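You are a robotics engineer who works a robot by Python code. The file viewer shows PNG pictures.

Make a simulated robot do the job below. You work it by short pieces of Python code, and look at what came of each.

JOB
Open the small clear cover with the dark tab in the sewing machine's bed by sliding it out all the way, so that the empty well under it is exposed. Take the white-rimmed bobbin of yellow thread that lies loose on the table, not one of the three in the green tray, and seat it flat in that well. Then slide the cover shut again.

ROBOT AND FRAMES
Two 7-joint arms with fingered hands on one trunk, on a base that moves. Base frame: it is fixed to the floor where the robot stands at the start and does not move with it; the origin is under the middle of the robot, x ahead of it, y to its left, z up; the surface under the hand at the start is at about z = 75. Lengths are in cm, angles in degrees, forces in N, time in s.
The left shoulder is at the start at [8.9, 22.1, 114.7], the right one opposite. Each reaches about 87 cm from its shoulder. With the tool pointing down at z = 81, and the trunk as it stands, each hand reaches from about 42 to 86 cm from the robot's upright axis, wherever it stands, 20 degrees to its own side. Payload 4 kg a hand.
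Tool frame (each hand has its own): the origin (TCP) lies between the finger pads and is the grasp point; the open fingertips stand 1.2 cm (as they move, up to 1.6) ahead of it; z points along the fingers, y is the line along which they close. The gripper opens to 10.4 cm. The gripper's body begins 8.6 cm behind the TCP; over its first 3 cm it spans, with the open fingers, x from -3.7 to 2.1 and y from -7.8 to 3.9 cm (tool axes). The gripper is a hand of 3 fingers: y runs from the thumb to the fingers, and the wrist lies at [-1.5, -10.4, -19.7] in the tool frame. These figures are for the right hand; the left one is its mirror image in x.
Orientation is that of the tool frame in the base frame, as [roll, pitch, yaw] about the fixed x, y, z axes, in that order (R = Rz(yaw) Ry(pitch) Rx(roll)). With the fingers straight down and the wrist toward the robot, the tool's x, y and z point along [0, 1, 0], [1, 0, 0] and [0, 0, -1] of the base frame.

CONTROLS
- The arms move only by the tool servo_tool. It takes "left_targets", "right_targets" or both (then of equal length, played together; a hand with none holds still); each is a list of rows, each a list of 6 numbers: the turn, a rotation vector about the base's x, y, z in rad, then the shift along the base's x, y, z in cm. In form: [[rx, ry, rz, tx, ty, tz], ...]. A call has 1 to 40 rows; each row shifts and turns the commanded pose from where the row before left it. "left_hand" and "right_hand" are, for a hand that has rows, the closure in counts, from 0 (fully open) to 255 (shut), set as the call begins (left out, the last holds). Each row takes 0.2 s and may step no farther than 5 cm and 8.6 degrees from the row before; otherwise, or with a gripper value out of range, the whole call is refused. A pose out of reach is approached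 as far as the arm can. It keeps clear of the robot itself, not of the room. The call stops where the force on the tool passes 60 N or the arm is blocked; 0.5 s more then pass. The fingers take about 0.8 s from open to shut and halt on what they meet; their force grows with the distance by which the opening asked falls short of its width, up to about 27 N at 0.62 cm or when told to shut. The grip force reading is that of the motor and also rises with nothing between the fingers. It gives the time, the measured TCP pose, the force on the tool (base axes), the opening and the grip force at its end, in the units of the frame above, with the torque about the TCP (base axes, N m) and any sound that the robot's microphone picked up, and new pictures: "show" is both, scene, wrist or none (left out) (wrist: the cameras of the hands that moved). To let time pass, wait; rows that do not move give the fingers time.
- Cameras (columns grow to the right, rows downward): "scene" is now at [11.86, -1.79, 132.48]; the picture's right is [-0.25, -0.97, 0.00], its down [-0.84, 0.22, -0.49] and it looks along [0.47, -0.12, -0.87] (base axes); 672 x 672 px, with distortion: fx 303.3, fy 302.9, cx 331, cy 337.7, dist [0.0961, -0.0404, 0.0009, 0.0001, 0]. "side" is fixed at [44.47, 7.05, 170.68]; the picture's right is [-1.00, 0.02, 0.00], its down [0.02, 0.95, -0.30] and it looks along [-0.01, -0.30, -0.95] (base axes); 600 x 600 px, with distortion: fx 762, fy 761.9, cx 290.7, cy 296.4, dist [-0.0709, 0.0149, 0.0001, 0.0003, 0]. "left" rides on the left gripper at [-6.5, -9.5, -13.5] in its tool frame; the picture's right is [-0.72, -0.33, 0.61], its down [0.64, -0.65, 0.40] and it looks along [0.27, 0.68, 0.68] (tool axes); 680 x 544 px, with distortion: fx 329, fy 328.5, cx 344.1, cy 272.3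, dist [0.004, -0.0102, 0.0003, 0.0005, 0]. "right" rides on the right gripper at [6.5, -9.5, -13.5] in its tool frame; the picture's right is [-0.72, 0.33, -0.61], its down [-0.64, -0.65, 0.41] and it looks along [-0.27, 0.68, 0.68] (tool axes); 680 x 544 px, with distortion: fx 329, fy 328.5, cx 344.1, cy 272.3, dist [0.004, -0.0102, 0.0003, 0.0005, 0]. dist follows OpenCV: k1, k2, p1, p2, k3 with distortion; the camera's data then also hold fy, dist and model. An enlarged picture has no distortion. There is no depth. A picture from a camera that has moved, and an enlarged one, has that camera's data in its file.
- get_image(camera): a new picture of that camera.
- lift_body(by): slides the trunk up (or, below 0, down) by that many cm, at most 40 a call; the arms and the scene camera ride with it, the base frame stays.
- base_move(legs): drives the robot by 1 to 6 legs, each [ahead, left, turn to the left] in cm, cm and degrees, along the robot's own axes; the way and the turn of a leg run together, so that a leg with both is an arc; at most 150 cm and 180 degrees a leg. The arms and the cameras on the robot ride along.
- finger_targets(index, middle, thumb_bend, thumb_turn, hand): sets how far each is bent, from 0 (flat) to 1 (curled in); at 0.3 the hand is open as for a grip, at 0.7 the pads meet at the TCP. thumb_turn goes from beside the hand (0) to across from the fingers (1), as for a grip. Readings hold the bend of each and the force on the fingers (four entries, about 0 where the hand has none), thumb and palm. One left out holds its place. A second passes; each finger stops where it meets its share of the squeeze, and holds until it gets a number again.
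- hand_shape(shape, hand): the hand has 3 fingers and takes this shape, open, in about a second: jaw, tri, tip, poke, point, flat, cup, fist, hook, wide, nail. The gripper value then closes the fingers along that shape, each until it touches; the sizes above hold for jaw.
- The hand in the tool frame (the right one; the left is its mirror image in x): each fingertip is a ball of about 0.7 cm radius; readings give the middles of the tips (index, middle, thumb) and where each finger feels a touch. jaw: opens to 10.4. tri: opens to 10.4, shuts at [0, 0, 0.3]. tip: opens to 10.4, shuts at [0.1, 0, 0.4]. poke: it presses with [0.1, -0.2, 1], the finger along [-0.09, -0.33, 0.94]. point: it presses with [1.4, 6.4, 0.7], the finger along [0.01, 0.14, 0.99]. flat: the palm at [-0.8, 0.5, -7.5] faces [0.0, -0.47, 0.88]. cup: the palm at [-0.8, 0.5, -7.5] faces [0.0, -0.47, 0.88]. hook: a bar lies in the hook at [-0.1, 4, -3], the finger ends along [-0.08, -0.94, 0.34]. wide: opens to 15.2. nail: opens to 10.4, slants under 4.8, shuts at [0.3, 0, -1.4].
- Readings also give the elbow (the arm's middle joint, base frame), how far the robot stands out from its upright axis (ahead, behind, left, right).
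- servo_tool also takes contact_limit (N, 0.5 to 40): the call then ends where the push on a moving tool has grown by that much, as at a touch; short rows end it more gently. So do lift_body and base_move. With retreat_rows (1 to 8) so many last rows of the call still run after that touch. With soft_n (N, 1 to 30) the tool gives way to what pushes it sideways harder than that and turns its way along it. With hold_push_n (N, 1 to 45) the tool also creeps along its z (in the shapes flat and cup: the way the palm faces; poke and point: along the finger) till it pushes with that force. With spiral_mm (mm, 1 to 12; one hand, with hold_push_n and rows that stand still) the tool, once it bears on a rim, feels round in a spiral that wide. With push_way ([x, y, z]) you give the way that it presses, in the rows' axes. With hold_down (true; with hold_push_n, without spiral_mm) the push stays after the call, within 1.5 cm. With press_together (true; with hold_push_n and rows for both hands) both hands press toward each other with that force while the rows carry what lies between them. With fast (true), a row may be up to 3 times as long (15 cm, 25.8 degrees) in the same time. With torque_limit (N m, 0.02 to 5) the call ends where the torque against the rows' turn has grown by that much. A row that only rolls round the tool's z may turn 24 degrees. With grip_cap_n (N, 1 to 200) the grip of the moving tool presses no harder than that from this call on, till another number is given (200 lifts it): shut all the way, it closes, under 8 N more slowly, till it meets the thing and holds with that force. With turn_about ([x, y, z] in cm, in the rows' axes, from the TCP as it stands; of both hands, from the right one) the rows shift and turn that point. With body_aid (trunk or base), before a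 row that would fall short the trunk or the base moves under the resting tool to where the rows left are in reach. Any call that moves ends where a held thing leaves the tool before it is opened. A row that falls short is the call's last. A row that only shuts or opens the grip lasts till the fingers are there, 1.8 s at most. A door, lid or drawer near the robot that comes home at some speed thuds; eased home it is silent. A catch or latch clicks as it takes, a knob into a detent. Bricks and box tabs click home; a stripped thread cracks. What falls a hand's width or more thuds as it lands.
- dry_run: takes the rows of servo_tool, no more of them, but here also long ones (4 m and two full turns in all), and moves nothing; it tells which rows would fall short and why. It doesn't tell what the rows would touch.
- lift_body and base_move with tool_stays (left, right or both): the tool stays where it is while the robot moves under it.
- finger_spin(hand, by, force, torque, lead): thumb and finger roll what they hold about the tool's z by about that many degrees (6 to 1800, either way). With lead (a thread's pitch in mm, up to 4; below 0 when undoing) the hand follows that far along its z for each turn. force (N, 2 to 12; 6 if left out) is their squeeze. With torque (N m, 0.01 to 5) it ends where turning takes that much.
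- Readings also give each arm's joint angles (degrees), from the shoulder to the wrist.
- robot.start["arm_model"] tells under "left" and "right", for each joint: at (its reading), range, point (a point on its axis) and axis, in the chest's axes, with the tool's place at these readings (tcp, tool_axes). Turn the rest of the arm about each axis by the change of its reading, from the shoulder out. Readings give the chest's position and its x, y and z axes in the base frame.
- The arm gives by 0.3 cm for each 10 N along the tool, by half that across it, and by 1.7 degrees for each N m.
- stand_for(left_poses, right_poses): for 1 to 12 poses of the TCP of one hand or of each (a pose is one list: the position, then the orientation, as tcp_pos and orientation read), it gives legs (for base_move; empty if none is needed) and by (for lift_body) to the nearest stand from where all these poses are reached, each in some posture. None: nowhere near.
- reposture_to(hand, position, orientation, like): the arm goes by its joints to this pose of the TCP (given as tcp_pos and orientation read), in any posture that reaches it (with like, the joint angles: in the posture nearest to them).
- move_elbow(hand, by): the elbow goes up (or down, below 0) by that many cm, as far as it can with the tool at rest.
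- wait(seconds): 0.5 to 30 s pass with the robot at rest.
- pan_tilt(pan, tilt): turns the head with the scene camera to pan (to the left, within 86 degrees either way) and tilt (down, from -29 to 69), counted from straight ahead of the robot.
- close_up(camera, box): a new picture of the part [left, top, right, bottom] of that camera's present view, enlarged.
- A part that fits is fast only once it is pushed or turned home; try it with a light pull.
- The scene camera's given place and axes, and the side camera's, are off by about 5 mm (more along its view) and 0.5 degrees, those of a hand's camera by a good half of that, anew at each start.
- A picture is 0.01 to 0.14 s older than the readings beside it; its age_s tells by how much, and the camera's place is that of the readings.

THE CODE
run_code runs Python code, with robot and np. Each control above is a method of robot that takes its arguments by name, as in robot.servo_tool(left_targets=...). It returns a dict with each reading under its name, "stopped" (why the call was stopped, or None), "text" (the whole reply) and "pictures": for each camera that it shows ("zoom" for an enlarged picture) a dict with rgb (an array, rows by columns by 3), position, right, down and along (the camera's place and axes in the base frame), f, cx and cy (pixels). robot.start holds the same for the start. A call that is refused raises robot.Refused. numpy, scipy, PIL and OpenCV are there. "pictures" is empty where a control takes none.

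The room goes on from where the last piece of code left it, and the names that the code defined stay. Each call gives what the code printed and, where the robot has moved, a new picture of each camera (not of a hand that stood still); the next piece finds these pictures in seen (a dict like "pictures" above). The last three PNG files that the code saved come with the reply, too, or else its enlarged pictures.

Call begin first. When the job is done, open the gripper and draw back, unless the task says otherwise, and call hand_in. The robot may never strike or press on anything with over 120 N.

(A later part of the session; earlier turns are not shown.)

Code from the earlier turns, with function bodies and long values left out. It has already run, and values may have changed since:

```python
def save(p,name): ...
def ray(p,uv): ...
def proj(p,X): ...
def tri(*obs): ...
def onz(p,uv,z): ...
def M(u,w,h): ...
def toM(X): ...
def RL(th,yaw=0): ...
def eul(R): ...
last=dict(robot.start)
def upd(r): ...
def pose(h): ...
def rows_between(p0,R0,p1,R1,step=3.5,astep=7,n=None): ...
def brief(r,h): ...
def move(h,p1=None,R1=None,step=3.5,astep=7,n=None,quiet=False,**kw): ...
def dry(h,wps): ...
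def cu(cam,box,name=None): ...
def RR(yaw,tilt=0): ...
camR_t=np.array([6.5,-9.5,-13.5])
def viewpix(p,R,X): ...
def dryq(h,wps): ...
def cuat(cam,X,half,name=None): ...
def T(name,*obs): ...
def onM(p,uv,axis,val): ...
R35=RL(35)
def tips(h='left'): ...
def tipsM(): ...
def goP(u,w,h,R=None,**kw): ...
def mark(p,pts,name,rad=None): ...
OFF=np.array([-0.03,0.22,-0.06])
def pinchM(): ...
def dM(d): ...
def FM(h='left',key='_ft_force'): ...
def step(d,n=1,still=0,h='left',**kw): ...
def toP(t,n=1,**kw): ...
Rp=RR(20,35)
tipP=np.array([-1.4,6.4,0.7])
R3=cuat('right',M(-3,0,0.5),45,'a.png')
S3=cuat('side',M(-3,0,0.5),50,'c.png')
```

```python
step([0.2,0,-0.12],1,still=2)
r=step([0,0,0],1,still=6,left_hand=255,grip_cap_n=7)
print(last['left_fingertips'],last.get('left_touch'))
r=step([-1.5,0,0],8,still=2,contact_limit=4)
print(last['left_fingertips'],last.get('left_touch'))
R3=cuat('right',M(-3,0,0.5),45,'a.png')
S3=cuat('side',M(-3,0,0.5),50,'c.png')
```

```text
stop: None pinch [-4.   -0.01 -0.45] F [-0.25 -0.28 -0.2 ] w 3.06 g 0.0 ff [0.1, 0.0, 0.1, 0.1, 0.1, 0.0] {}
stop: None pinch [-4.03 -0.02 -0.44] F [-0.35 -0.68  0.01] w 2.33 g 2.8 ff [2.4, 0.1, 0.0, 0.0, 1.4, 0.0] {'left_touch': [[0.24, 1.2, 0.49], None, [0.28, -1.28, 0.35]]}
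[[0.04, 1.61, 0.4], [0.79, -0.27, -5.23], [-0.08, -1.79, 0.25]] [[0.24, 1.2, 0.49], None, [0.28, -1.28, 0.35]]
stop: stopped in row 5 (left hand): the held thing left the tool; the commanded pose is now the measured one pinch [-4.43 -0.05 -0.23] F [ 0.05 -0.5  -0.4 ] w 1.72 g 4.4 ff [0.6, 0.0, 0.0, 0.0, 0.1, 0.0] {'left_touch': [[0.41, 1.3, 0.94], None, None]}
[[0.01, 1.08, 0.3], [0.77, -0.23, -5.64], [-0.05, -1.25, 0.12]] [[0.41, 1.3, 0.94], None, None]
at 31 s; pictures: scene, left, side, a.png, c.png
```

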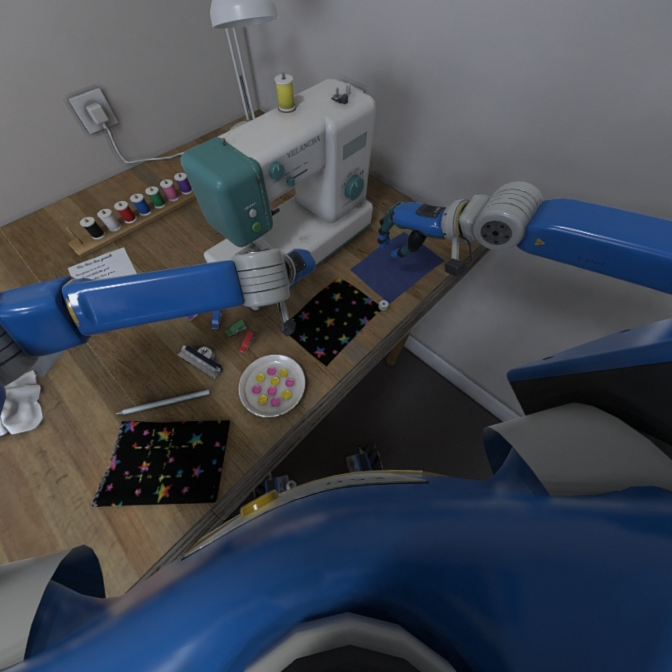

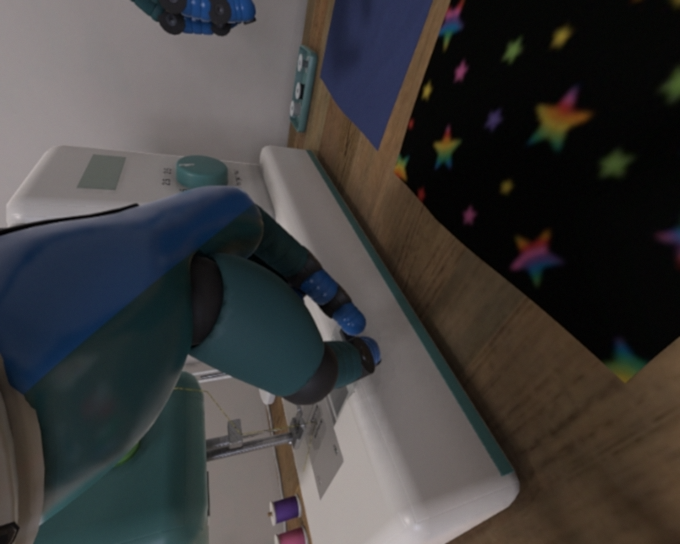

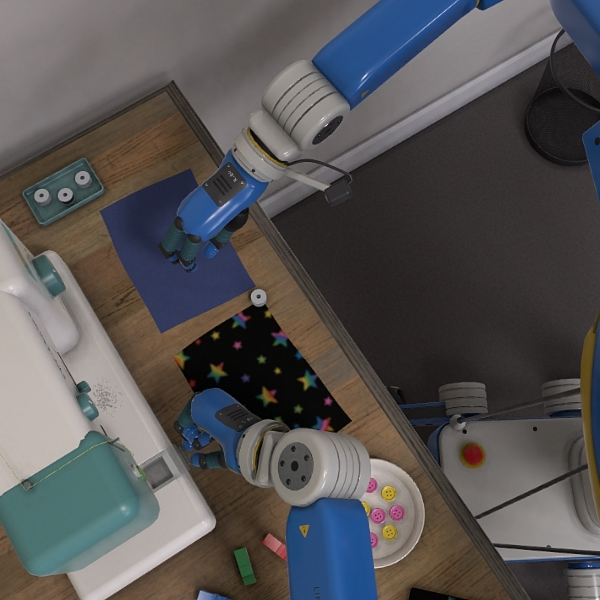

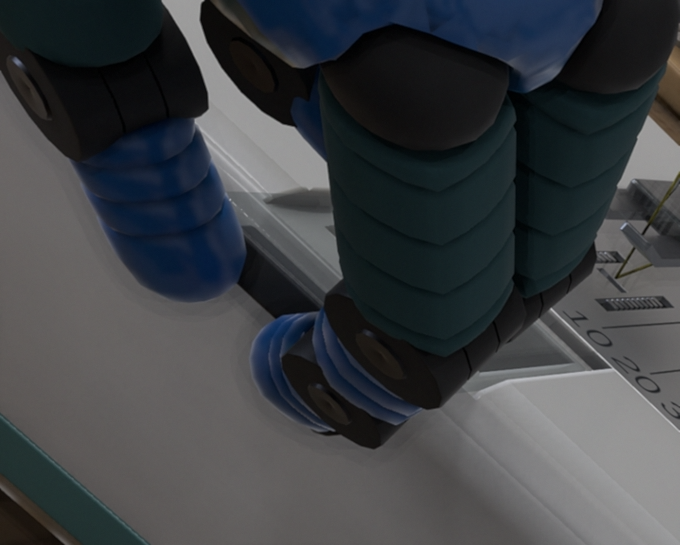

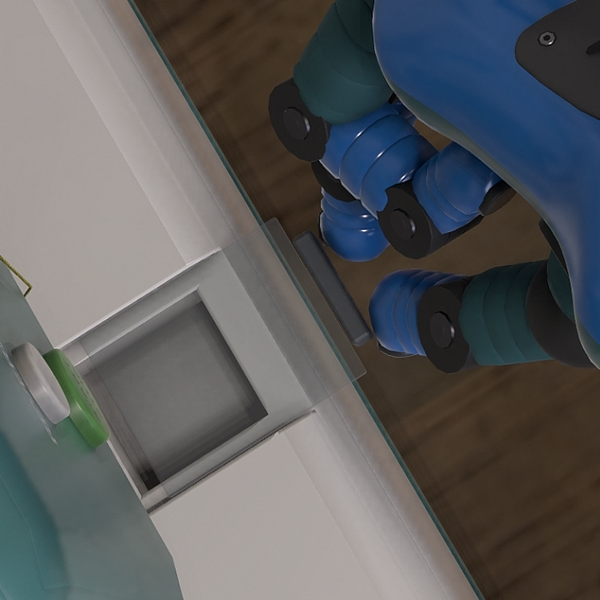

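```python
step([0,0,0],1,still=2,left_hand=175,grip_cap_n=200)
step([-2,0,0],2,still=0)
step([-6,2,7],3,still=0)
Rp=RR(20,35)
move('left',M(-14,3,12)-Rp@tipP,Rp)
r=upd(robot.hand_shape(shape='point',hand='left'))
print(last['left_fingertips'],last['left_bend'],last['left_joint angles'],last['left_elbow'])
def idxM(): return tipsM()[0]+OFF
def toI(t,n=1,**kw):
    r=step(np.array(t)-idxM(),n,**kw); print('   index',idxM()); return r
toI([-6,0,3],4,still=2)
toI([-3.2,0,2.2],2,still=2)
R3=cuat('right',M(-3,0,1),45); mark(R3,[M(*idxM())],'a.png',0.7)
L3=cuat('left',M(-3,0,1),50); mark(L3,[M(*idxM())],'b.png',0.7)
S3=cuat('side',M(-3,0,0.5),50); mark(S3,[M(*idxM())],'c.png',0.7)
```

```text
stop: None pinch [-4.25 -0.04 -0.17] F [-0.09  0.28  0.14] w 3.2 g 0.1 ff [0.0, 0.0, 0.1, 0.0, 0.0, 0.0] {}
stop: None pinch [-6.35  0.14 -0.11] F [0.15 0.26 0.  ] w 3.2 g 0.1 ff [0.0, 0.0, 0.0, 0.1, 0.0, 0.0] {}
stop: None pinch [-12.28   2.01   6.9 ] F [-0.5  -0.05  0.  ] w 3.2 g 0.1 ff [0.0, 0.1, 0.1, 0.1, 0.0, 0.0] {}
left stop: None pos [39.99 -5.71 91.05] M [-19.45   5.4    8.75] ori [145.    0.1 110.2] F [-0.1  0.9  0.7] w 3.22 g 0.1 ff [0.1, 0.1, 0.0, 0.1, 0.0, 0.0]
[[-1.42, 6.58, -0.09], [1.0, -0.79, -5.18], [-1.78, 3.42, -2.9]] [0.27, 0.96, 1.0, 0.63] [21.4, -4.7, -69.8, 118.4, -63.7, -115.8, 57.4] [19.31, 16.35, 84.36]
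stop: None pinch [-8.03  0.24  3.22] F [ 0.33 -0.58 -0.39] w 9.58 g 0.0 ff [0.1, 0.1, 0.0, 0.0, 0.1, 0.1] {}
   index [-5.98  0.01  2.99]
stop: None pinch [-5.35  0.08  2.13] F [ 0.14 -0.28 -0.58] w 9.58 g 0.1 ff [0.0, 0.1, 0.1, 0.1, 0.0, 0.0] {}
   index [-3.3  -0.15  1.9 ]
at 42 s; pictures: scene, left, side, a.png, b.png, c.png
```

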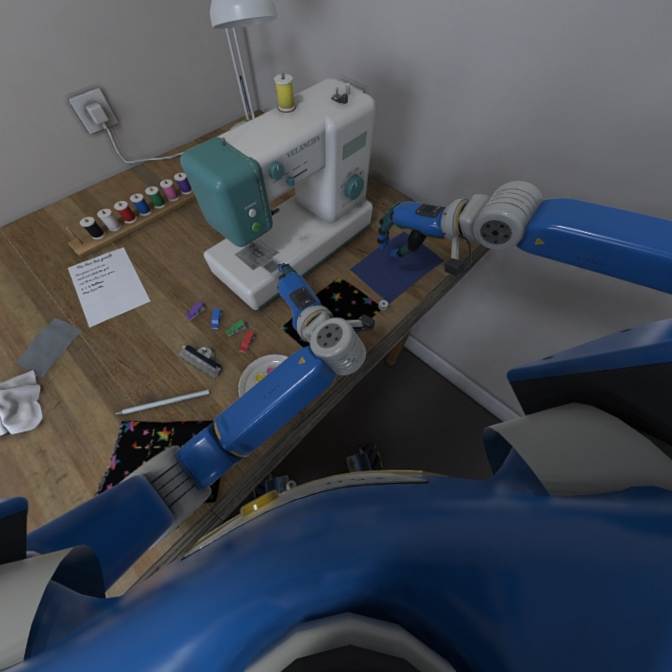

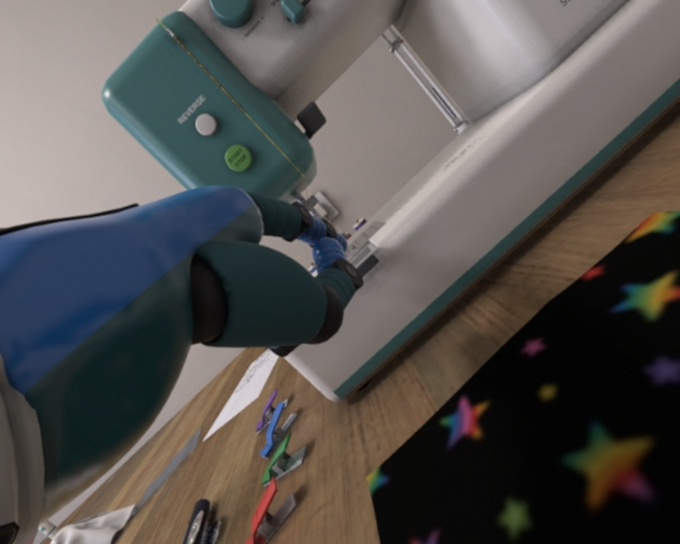

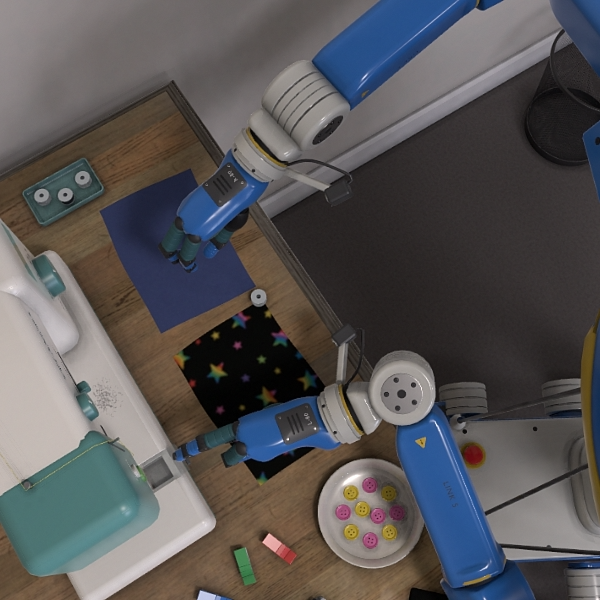

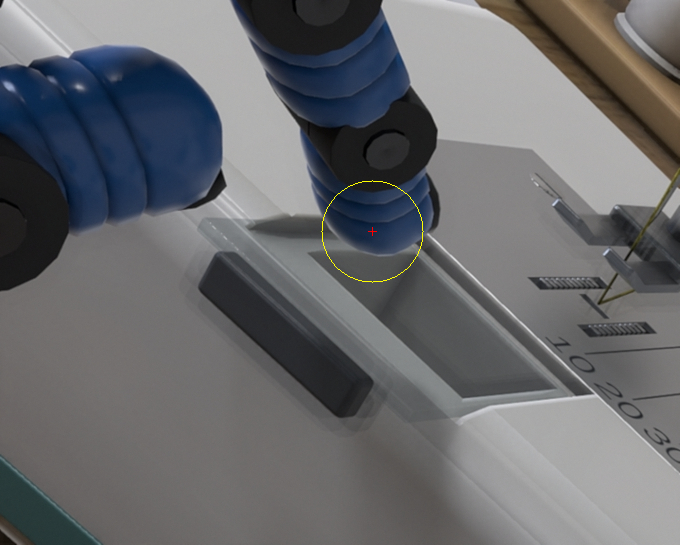

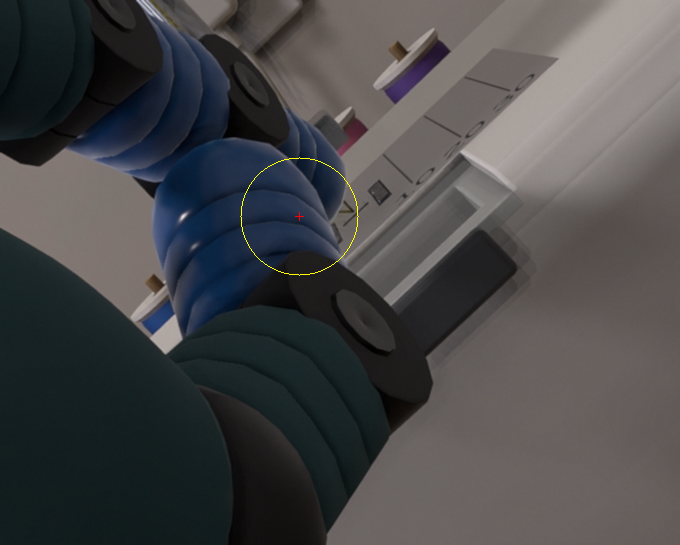

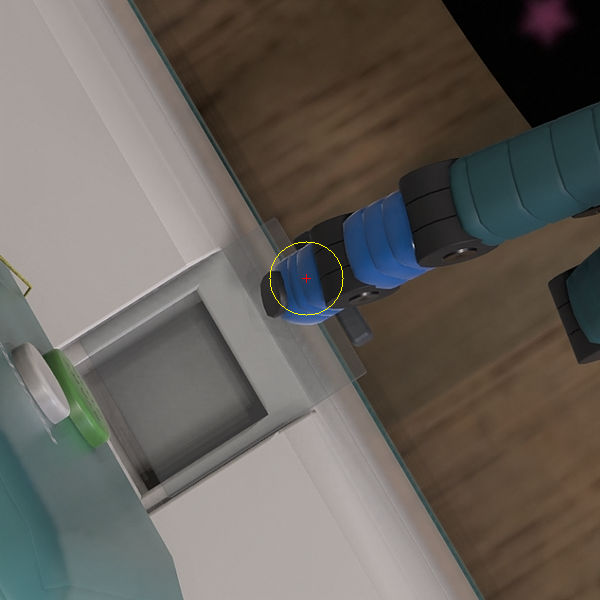

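```python
print(last['left_joint angles'],last['left_elbow'],toM(last['left_elbow']))
T('idx',(R3,(381,208)),(S3,(308,287)),(L3,(290,185)))
step([0.5,0.05,-0.5],2,still=1); print(idxM())
r=step([0,0,-1.2],12,contact_limit=2.5); print(idxM())
step([0,0,0],1,still=2)
print(last['left_joint angles'],last['left_elbow'])
R3=cuat('right',M(-3,0,1),45,'a.png')
S3=cuat('side',M(-3,0,0.5),50,'c.png')
```

```text
[20.2, 2.9, -57.8, 101.6, -53.1, -93.9, 72.6] [19.61, 20.78, 83.83] [-23.33  38.6    1.53]
idx [-3.27 -0.12  2.22] [0.03 0.18 0.21]
stop: None pinch [-4.98  0.15  1.7 ] F [-0.29 -0.29  0.4 ] w 9.58 g 0.0 ff [0.0, 0.0, 0.1, 0.0, 0.1, 0.0] {}
[-2.93 -0.08  1.47]
stop: stopped in row 12 (left hand): the force on the tool changed by as much as was asked; the commanded pose now lies on the row's line, as far along as the tool got pinch [-5.02  0.44  0.87] F [1.17 0.58 2.8 ] w 0.0 g 0.1 ff [2.7, 0.1, 0.0, 0.0, 0.0, 0.1] {'left_touch': [[-1.4, 5.97, 0.38], None, None]}
[-2.93  0.21  0.7 ]
stop: None pinch [-4.97  0.44  0.87] F [0.57 0.25 2.65] w 9.58 g 0.0 ff [2.9, 0.1, 0.1, 0.0, 0.0, 0.0] {'left_touch': [[-1.34, 6.0, 0.33], None, None]}
[19.5, 3.4, -58.0, 99.7, -53.6, -92.1, 74.8] [19.27, 20.91, 83.59]
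at 46 s; pictures: scene, left, side, a.png, c.png
```

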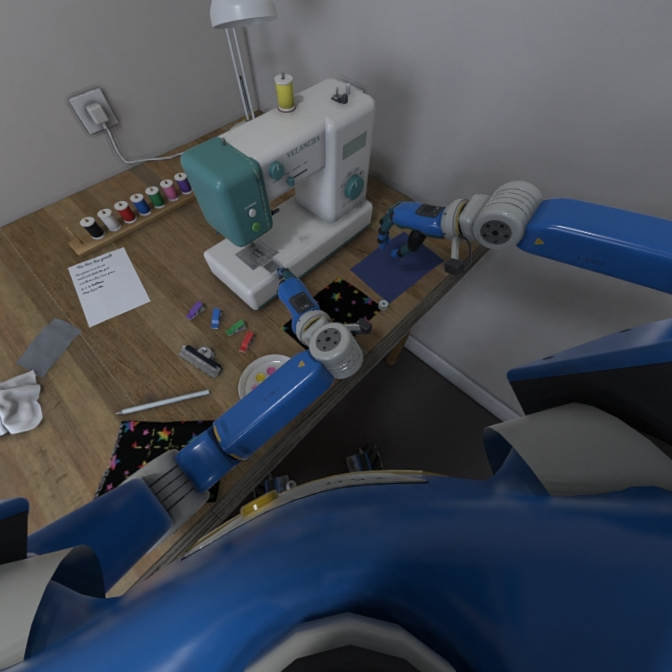

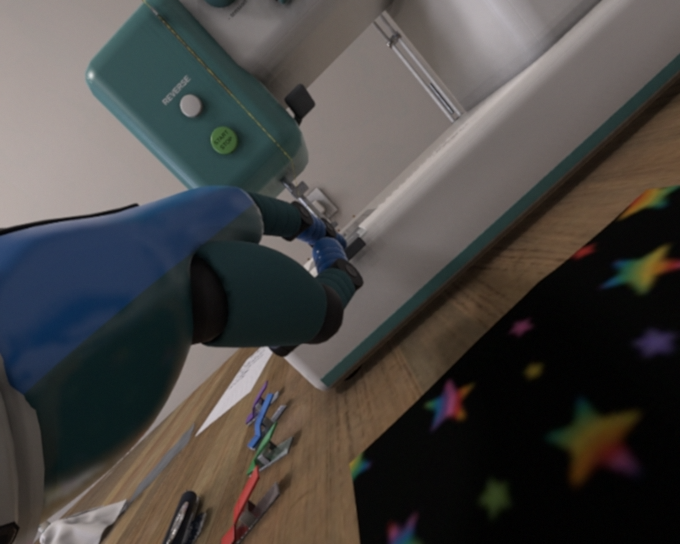

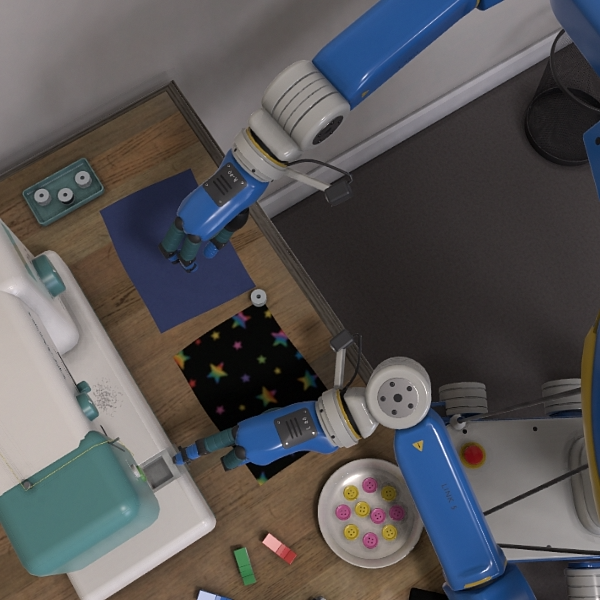

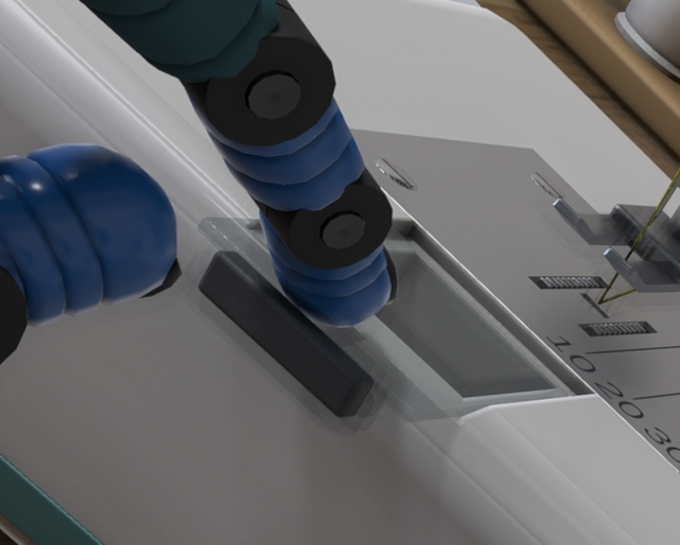

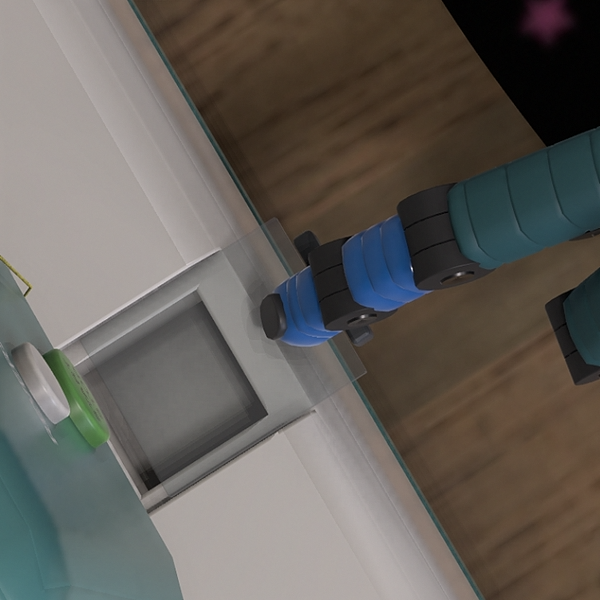

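```python
r=step([-1.6,0,0],8,still=2,contact_limit=4); print(idxM())
R3=cuat('right',M(-3,0,1),45,'a.png')
S3=cuat('side',M(-3,0,0.5),50,'c.png')
```

```text
stop: None pinch [-6.41  0.44  0.87] F [0.2  0.08 3.08] w 9.58 g 0.0 ff [3.0, 0.1, 0.1, 0.1, 0.0, 0.1] {'left_touch': [[-1.36, 5.92, 0.42], None, None]}
[-4.37  0.17  0.62]
at 48 s; pictures: scene, left, side, a.png, c.png
```

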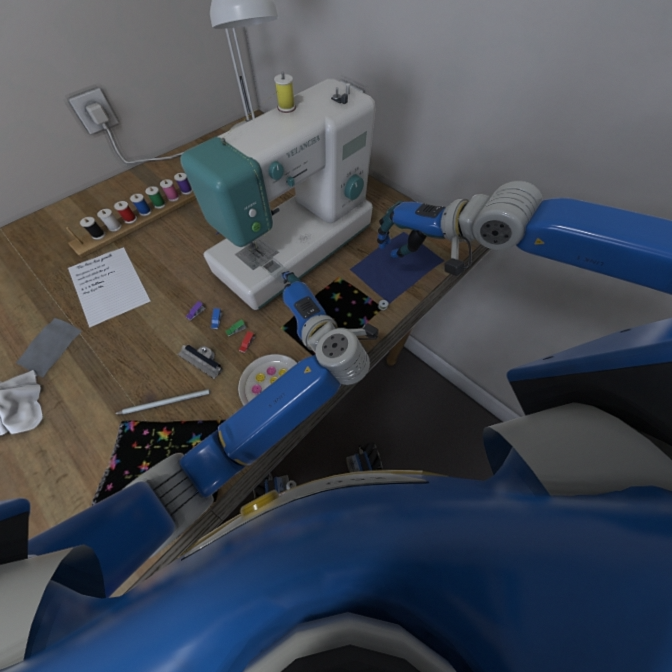

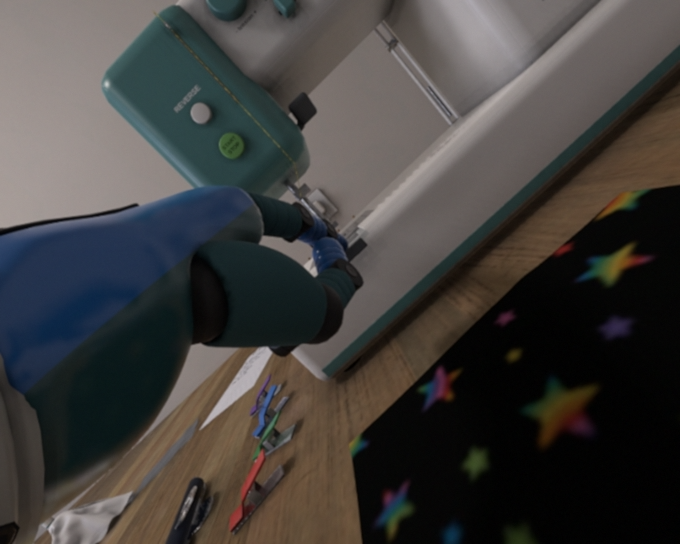

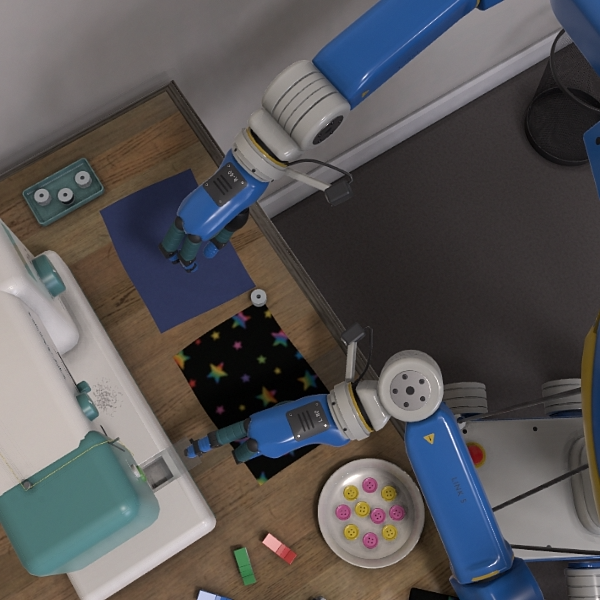

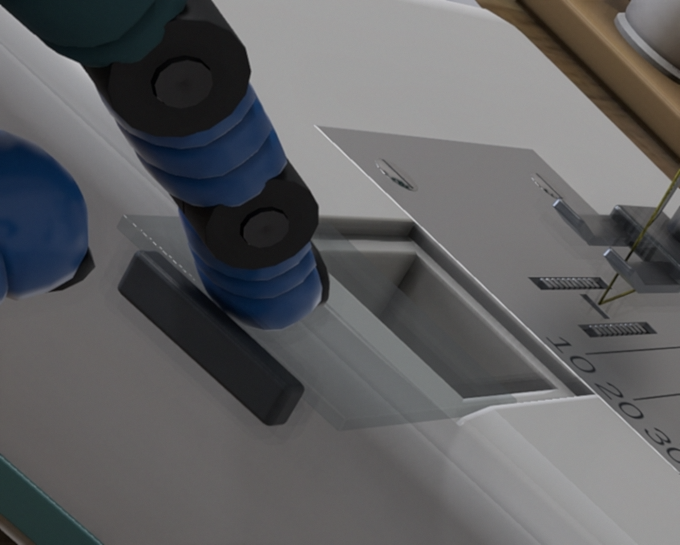

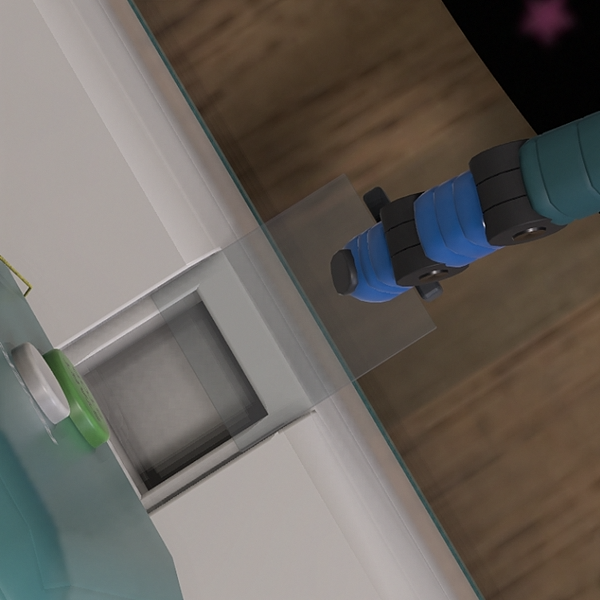

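```python
for i in range(4):
    r=step([-0.5,0,0],4,still=2,contact_limit=2); print(idxM())
    if r['stopped'] or FM('left','_mean force')[0]>1.6: break
R3=cuat('right',M(-3,0,1),45,'a.png')
S3=cuat('side',M(-3,0,0.5),50,'c.png')
```

```text
stop: None pinch [-6.94  0.39  0.84] F [ 0.91 -0.24  2.94] w 9.58 g 0.1 ff [2.6, 0.0, 0.1, 0.0, 0.0, 0.0] {'left_touch': [[-1.41, 5.86, 0.37], None, None]}
[-4.84  0.15  0.67]
stop: None pinch [-7.51  0.33  0.62] F [ 0.51 -0.39  2.78] w 0.01 g 0.1 ff [2.9, 0.0, 0.0, 0.1, 0.1, 0.1] {'left_touch': [[-1.44, 6.03, 0.38], None, None]}
[-5.41  0.1   0.45]
stop: None pinch [-7.94  0.49  0.93] F [ 0.97 -0.44  2.51] w 9.61 g 0.1 ff [2.8, 0.0, 0.0, 0.1, 0.1, 0.1] {'left_touch': [[-1.4, 5.87, 0.36], None, None]}
[-5.88  0.32  0.75]
stop: None pinch [-8.37  0.42  0.74] F [ 1.25 -0.61  2.84] w 0.01 g 0.0 ff [2.4, 0.1, 0.0, 0.0, 0.1, 0.0] {'left_touch': [[-1.37, 6.03, 0.35], None, None]}
[-6.27  0.17  0.56]
at 54 s; pictures: scene, left, side, a.png, c.png
```

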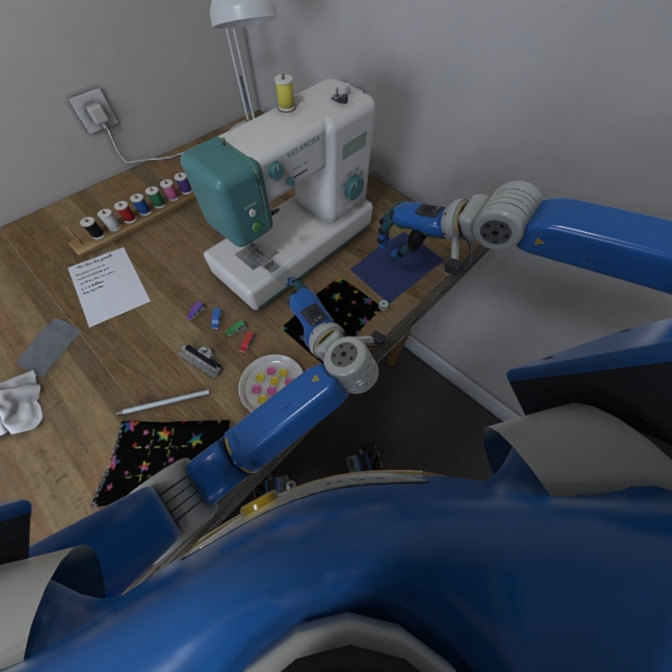

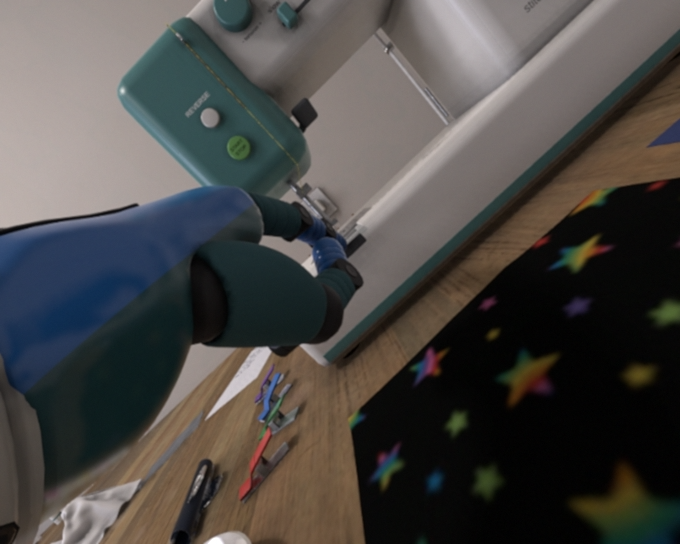

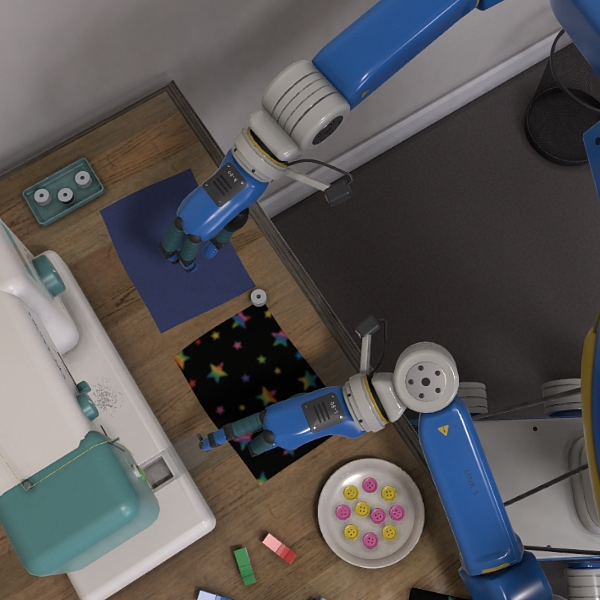

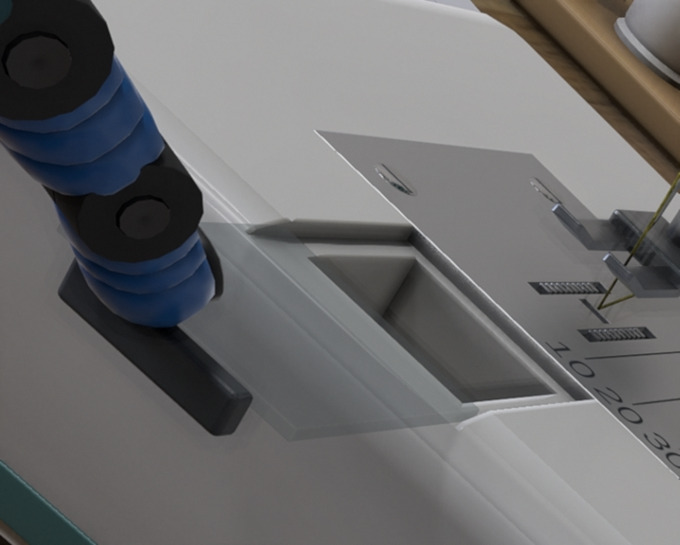

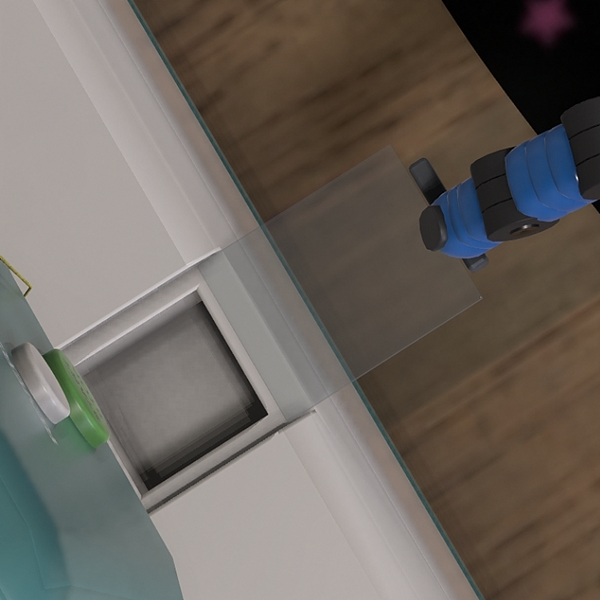

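```python
print('cover',[onM(S3,uv,2,0.2) for uv in [(390,145),(481,298),(197,267),(287,424)]])
step([0,0,1.0],2,still=1)
step([1.8,0,0],2,still=1)
r=step([0,0,-1.4],14,contact_limit=4.5); print(idxM())
r=step([-0.8,0,0],8,still=3,contact_limit=4); print(idxM())
step([0,0,1.5],3,still=1)
R3=cuat('right',M(-3,0,1),45,'a.png')
S3=cuat('side',M(-3,0,0.5),50,'c.png')
```

```text
cover [array([-5.83, -1.77,  0.2 ]), array([-5.85,  1.7 ,  0.2 ]), array([-1.51, -1.74,  0.2 ]), array([-1.52,  1.76,  0.2 ])]
stop: None pinch [-8.6   0.55  1.69] F [0.51 0.27 0.3 ] w 9.6 g 0.0 ff [0.0, 0.1, 0.1, 0.0, 0.0, 0.0] {}
stop: None pinch [-6.79  0.52  1.69] F [0.72 0.62 0.3 ] w 9.6 g 0.1 ff [0.0, 0.1, 0.0, 0.0, 0.1, 0.1] {}
stop: None pinch [-6.94  0.5   0.75] F [-0.05 -0.67  4.7 ] w 0.01 g 0.0 ff [4.3, 0.0, 0.1, 0.0, 0.0, 0.0] {'left_touch': [[-1.41, 6.21, 0.39], None, None]}
[-4.81  0.28  0.7 ]
stop: stopped in row 6 (left hand): the force on the tool changed by as much as was asked; the commanded pose now lies on the row's line, as far along as the tool got pinch [-7.05  0.53  0.8 ] F [ 3.19 -1.09  7.3 ] w 0.01 g 0.0 ff [6.7, 0.0, 0.0, 0.0, 0.0, 0.1] {'left_touch': [[-1.3, 6.09, 0.27], None, None]}
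[-4.95  0.32  0.62]
stop: None pinch [-7.14  0.61  1.5 ] F [ 0.57 -0.81  1.6 ] w 9.59 g 0.1 ff [0.0, 0.0, 0.0, 0.0, 0.0, 0.0] {}
at 62 s; pictures: scene, left, side, a.png, c.png
```

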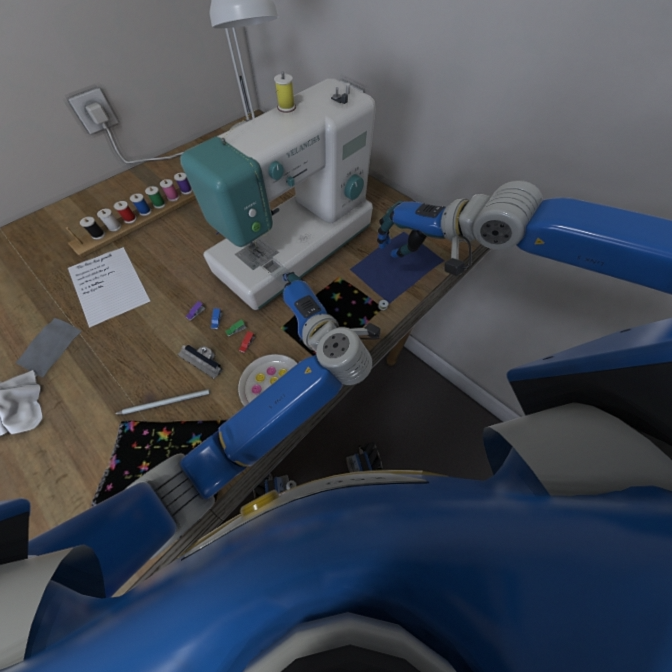

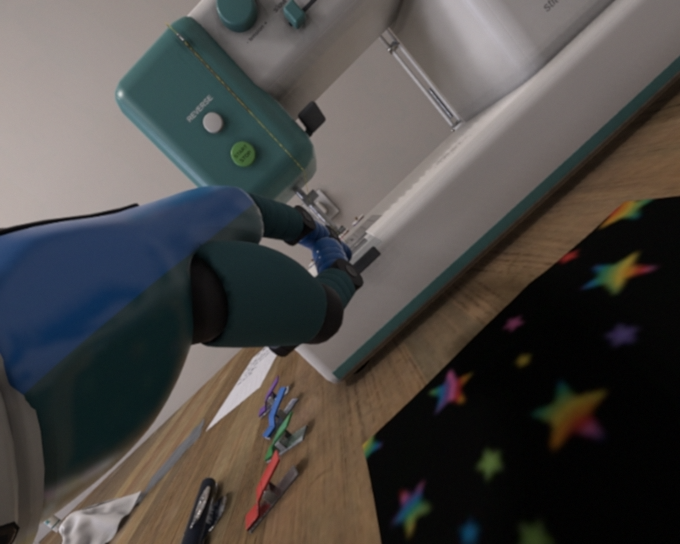

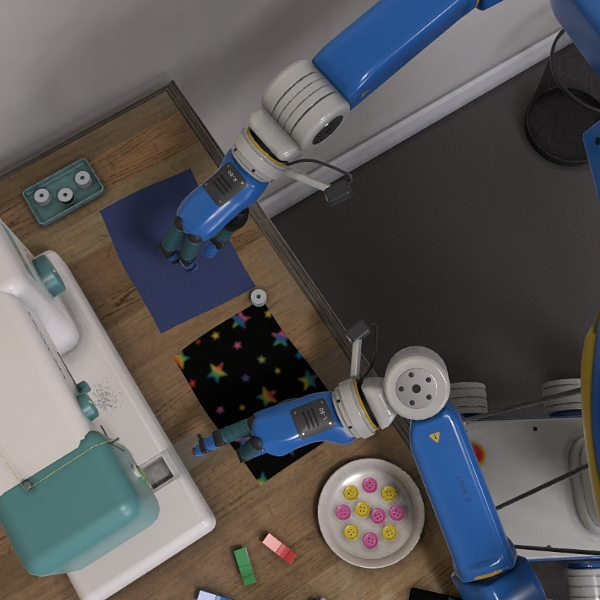

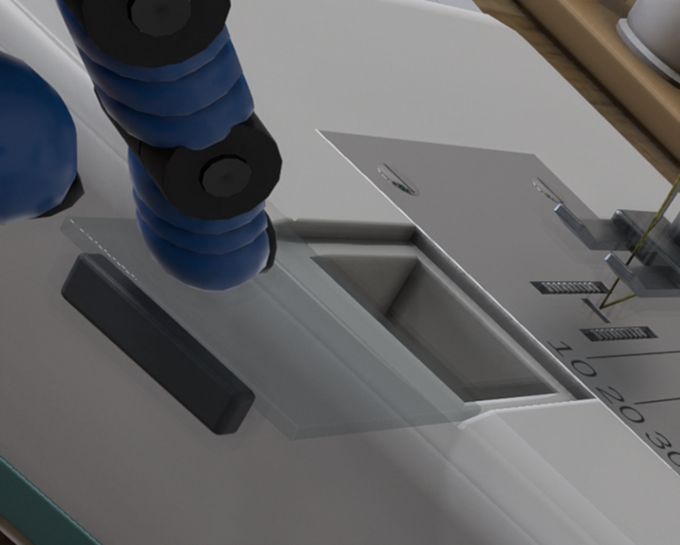

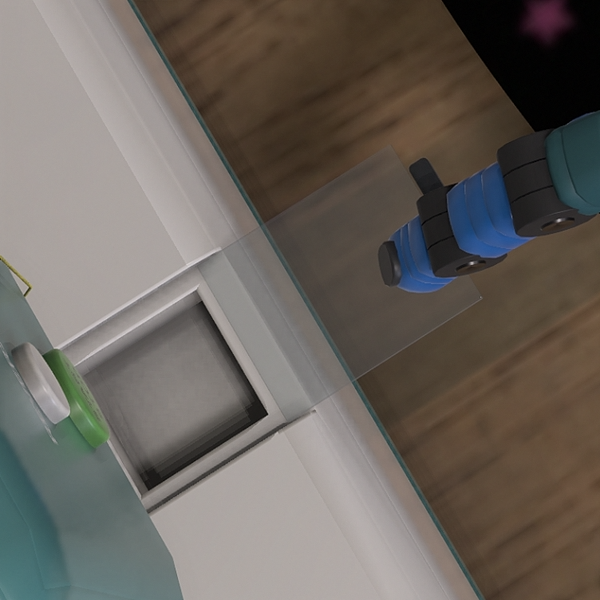

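```python
step([-3,0,6],3)
step([-3,2,4],2)
print(dryq('left',[(M(-14,5,12),R35)]))
move('left',M(-14,5,12),R35)
r=upd(robot.hand_shape(shape='tip',hand='left'))
step([0,0,0],1,still=3,left_hand=165)
print(last['left_joint angles'],last['left_elbow'])
Bob=np.array([47.78,-23.18,76.03]); print(toM(Bob))
for cam in [M(-36,-34,8),M(-34,-30,14)]:
  for yaw in (25,35,45):
    for tilt in (0,20):
        R=RR(yaw,tilt); p=cam-R@camR_t
        print(toM(cam),yaw,tilt,'tcp',toM(p),'pix',np.round(viewpix(p,R,Bob)),dryq('right',[(p,R)])[:110])
```

```text
stop: None pinch [-10.01   0.6    7.69] F [-0.17  0.1   0.2 ] w 0.0 g 0.1 ff [0.0, 0.0, 0.1, 0.0, 0.0, 0.1] {}
stop: None pinch [-12.79   2.45  11.64] F [ 0.04 -0.72 -0.2 ] w 0.0 g 0.0 ff [0.0, 0.0, 0.0, 0.0, 0.0, 0.0] {}
every row is in reach
left stop: None pos [44.74 -3.25 94.37] M [-14.11   5.07  12.07] ori [-179.7  -34.8   30.8] F [-0.7  0.4  0.1] w 0.0 g 0.0 ff [0.0, 0.0, 0.1, 0.1, 0.0, 0.0]
stop: None pinch [-13.93   5.31  11.81] F [-0.11  0.05  0.01] w 3.67 g 0.0 ff [0.0, 0.0, 0.0, 0.0, 0.1, 0.1] {}
[38.9, 12.3, -46.0, 132.5, 7.3, -107.5, -3.8] [29.79, 24.7, 90.36]
[-21.73 -13.59  -6.27]
[-36. -34.   8.] 25 0 tcp [-27.22 -41.44  -5.5 ] pix [-213. -163.] every row is in reach
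[-36. -34.   8.] 25 20 tcp [-23.2  -41.86  -1.44] pix [-418.  -72.] every row is in reach
[-36. -34.   8.] 35 0 tcp [-26.06 -39.8   -5.5 ] pix [-35. -91.] every row is in reach
[-36. -34.   8.] 35 20 tcp [-22.03 -39.51  -1.44] pix [-167.   16.] every row is in reach
[-36. -34.   8.] 45 0 tcp [-25.2  -37.99  -5.5 ] pix [ 85. -34.] every row is in reach
[-36. -34.   8.] 45 20 tcp [-21.28 -37.    -1.44] pix [-19.  75.] every row is in reach
[-34. -30.  14.] 25 0 tcp [-25.22 -37.44   0.5 ] pix [-94.  73.] right hand would fall short: row 1 (row 1: joint 3, 5 at its end (1 is at the shoulder); short by 1.9 cm and 3
[-34. -30.  14.] 25 20 tcp [-21.2  -37.86   4.56] pix [-319.  171.] every row is in reach
[-34. -30.  14.] 35 0 tcp [-24.06 -35.8    0.5 ] pix [ 8. 91.] right hand would fall short: row 1 (row 1: joint 3, 5 at its end (1 is at the shoulder); short by 2.0 cm and 2
[-34. -30.  14.] 35 20 tcp [-20.03 -35.51   4.56] pix [-151.  190.] every row is in reach
[-34. -30.  14.] 45 0 tcp [-23.2  -33.99   0.5 ] pix [ 88. 111.] right hand would fall short: row 1 (row 1: joint 3, 5 at its end (1 is at the shoulder); short by 1.9 cm and 3
[-34. -30.  14.] 45 20 tcp [-19.28 -33.     4.56] pix [-38. 211.] every row is in reach
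at 70 s; pictures: scene, left, side
```

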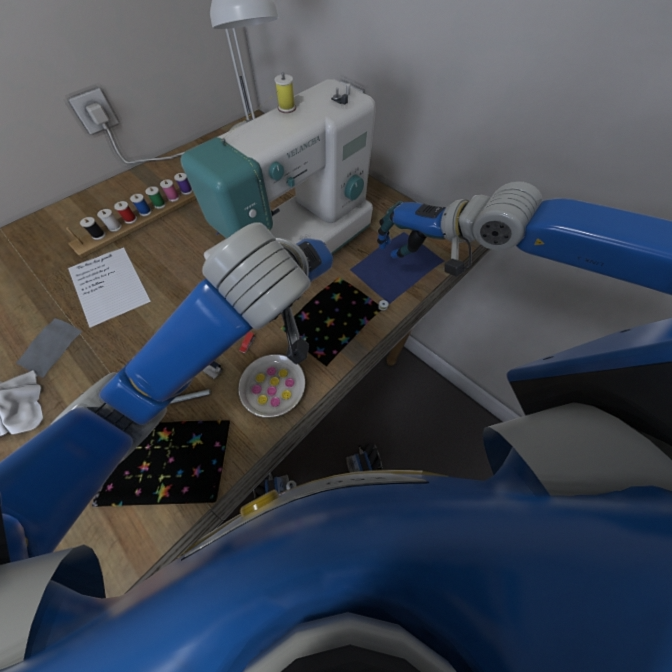

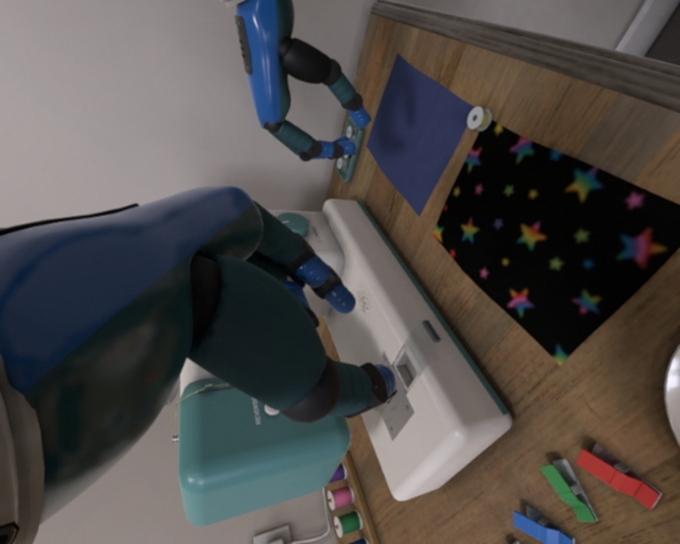

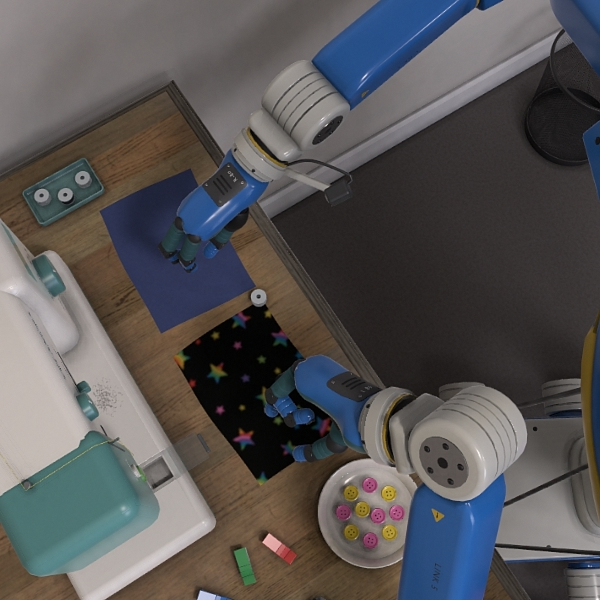

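```python
r=upd(robot.move_elbow(hand='left',by=16)); print(r['stopped'],last['left_joint angles'],last['left_elbow'])
for cam,yaw,tilt in [(M(-42,-24,8),35,20),(M(-42,-24,8),30,15),(M(-40,-24,10),35,15)]:
    R=RR(yaw,tilt); p=cam-R@camR_t
    print(toM(cam),yaw,tilt,'tcp',toM(p),'pix',np.round(viewpix(p,R,Bob)),dryq('right',[(p,R)])[:110])
print(dryq('left',[(Bob+[0,0,10],R35),(Bob+[0,0,0],R35)]))
```

```text
None [65.7, 32.1, -64.8, 133.5, 28.3, -97.0, 29.6] [38.07, 30.92, 105.01]
[-42. -24.   8.] 35 20 tcp [-28.03 -29.51  -1.44] pix [130. 167.] every row is in reach
[-42. -24.   8.] 30 15 tcp [-29.43 -30.7   -2.58] pix [120. 124.] every row is in reach
[-40. -24.  10.] 35 15 tcp [-26.9  -29.58  -0.58] pix [119. 171.] every row is in reach
every row is in reach
at 71 s; pictures: scene, side
```

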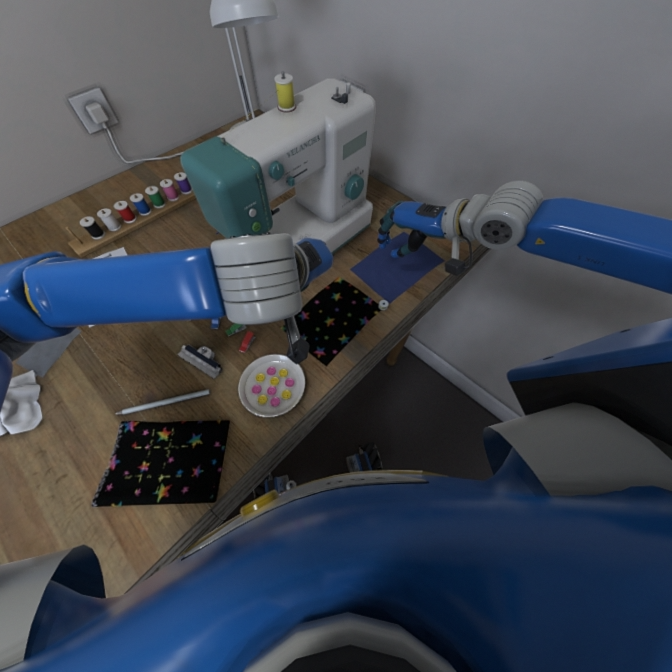

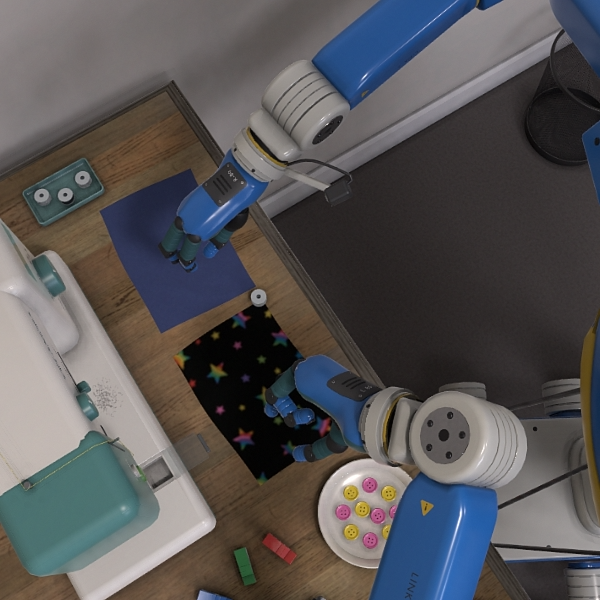

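```python
move('right',M(-28,-29.5,0),RR(35,20))
print(last['right_joint angles'],last['right_elbow'])
BM=toM(Bob)
goP(BM[0],BM[1]-0.2,4)
goP(BM[0],BM[1]-0.2,BM[2]+2.5,step=2)
step([0,0,0],1,still=2,left_hand=175)
print(last['left_joint angles'],last['left_elbow'])
pts=[M(*(t+OFF)) for t in tipsM()[[0,2]]]+[Bob]
R4=cuat('right',Bob+[0,0,1],50); mark(R4,pts,'a.png',0.7)
L4=cuat('left',Bob+[0,0,1],60); mark(L4,pts,'b.png',0.7)
S4=cuat('side',Bob+[0,0,1],50); mark(S4,pts,'c.png',0.7)
```

```text
right stop: None pos [ 50.8  -40.01  82.27] M [-27.78 -29.58  -0.03] ori [160.1  -0.1 124.9] F [ 0.1 -1.3  0.1] w 1.45 g 0.1 ff [0.0, 0.1, 0.0, 0.1, 0.0, 0.0]
[78.7, 97.6, -123.3, 103.7, -135.9, -22.3, -141.0] [16.14, -52.59, 121.29]
left stop: None pos [ 47.83 -23.94  86.61] M [-22.08 -14.27   4.31] ori [-179.7  -35.1   30.7] F [0.2 0.  0.4] w 3.67 g 0.0 ff [0.0, 0.0, 0.0, 0.0, 0.1, 0.1]
left stop: None pos [ 47.72 -23.23  78.65] M [-21.81 -13.6   -3.65] ori [179.9 -34.9  30.9] F [-0.2 -0.6 -0.3] w 3.67 g 0.2 ff [0.1, 0.0, 0.1, 0.1, 0.0, 0.1]
stop: None pinch [-21.63 -13.3   -3.94] F [-0.36  0.09  0.18] w 3.27 g 0.0 ff [0.1, 0.1, 0.0, 0.0, 0.0, 0.0] {}
[72.8, -1.8, -87.6, 83.6, 18.9, -74.9, 42.6] [36.92, 11.88, 103.1]
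at 78 s; pictures: scene, right, left, side, a.png, b.png, c.png
```

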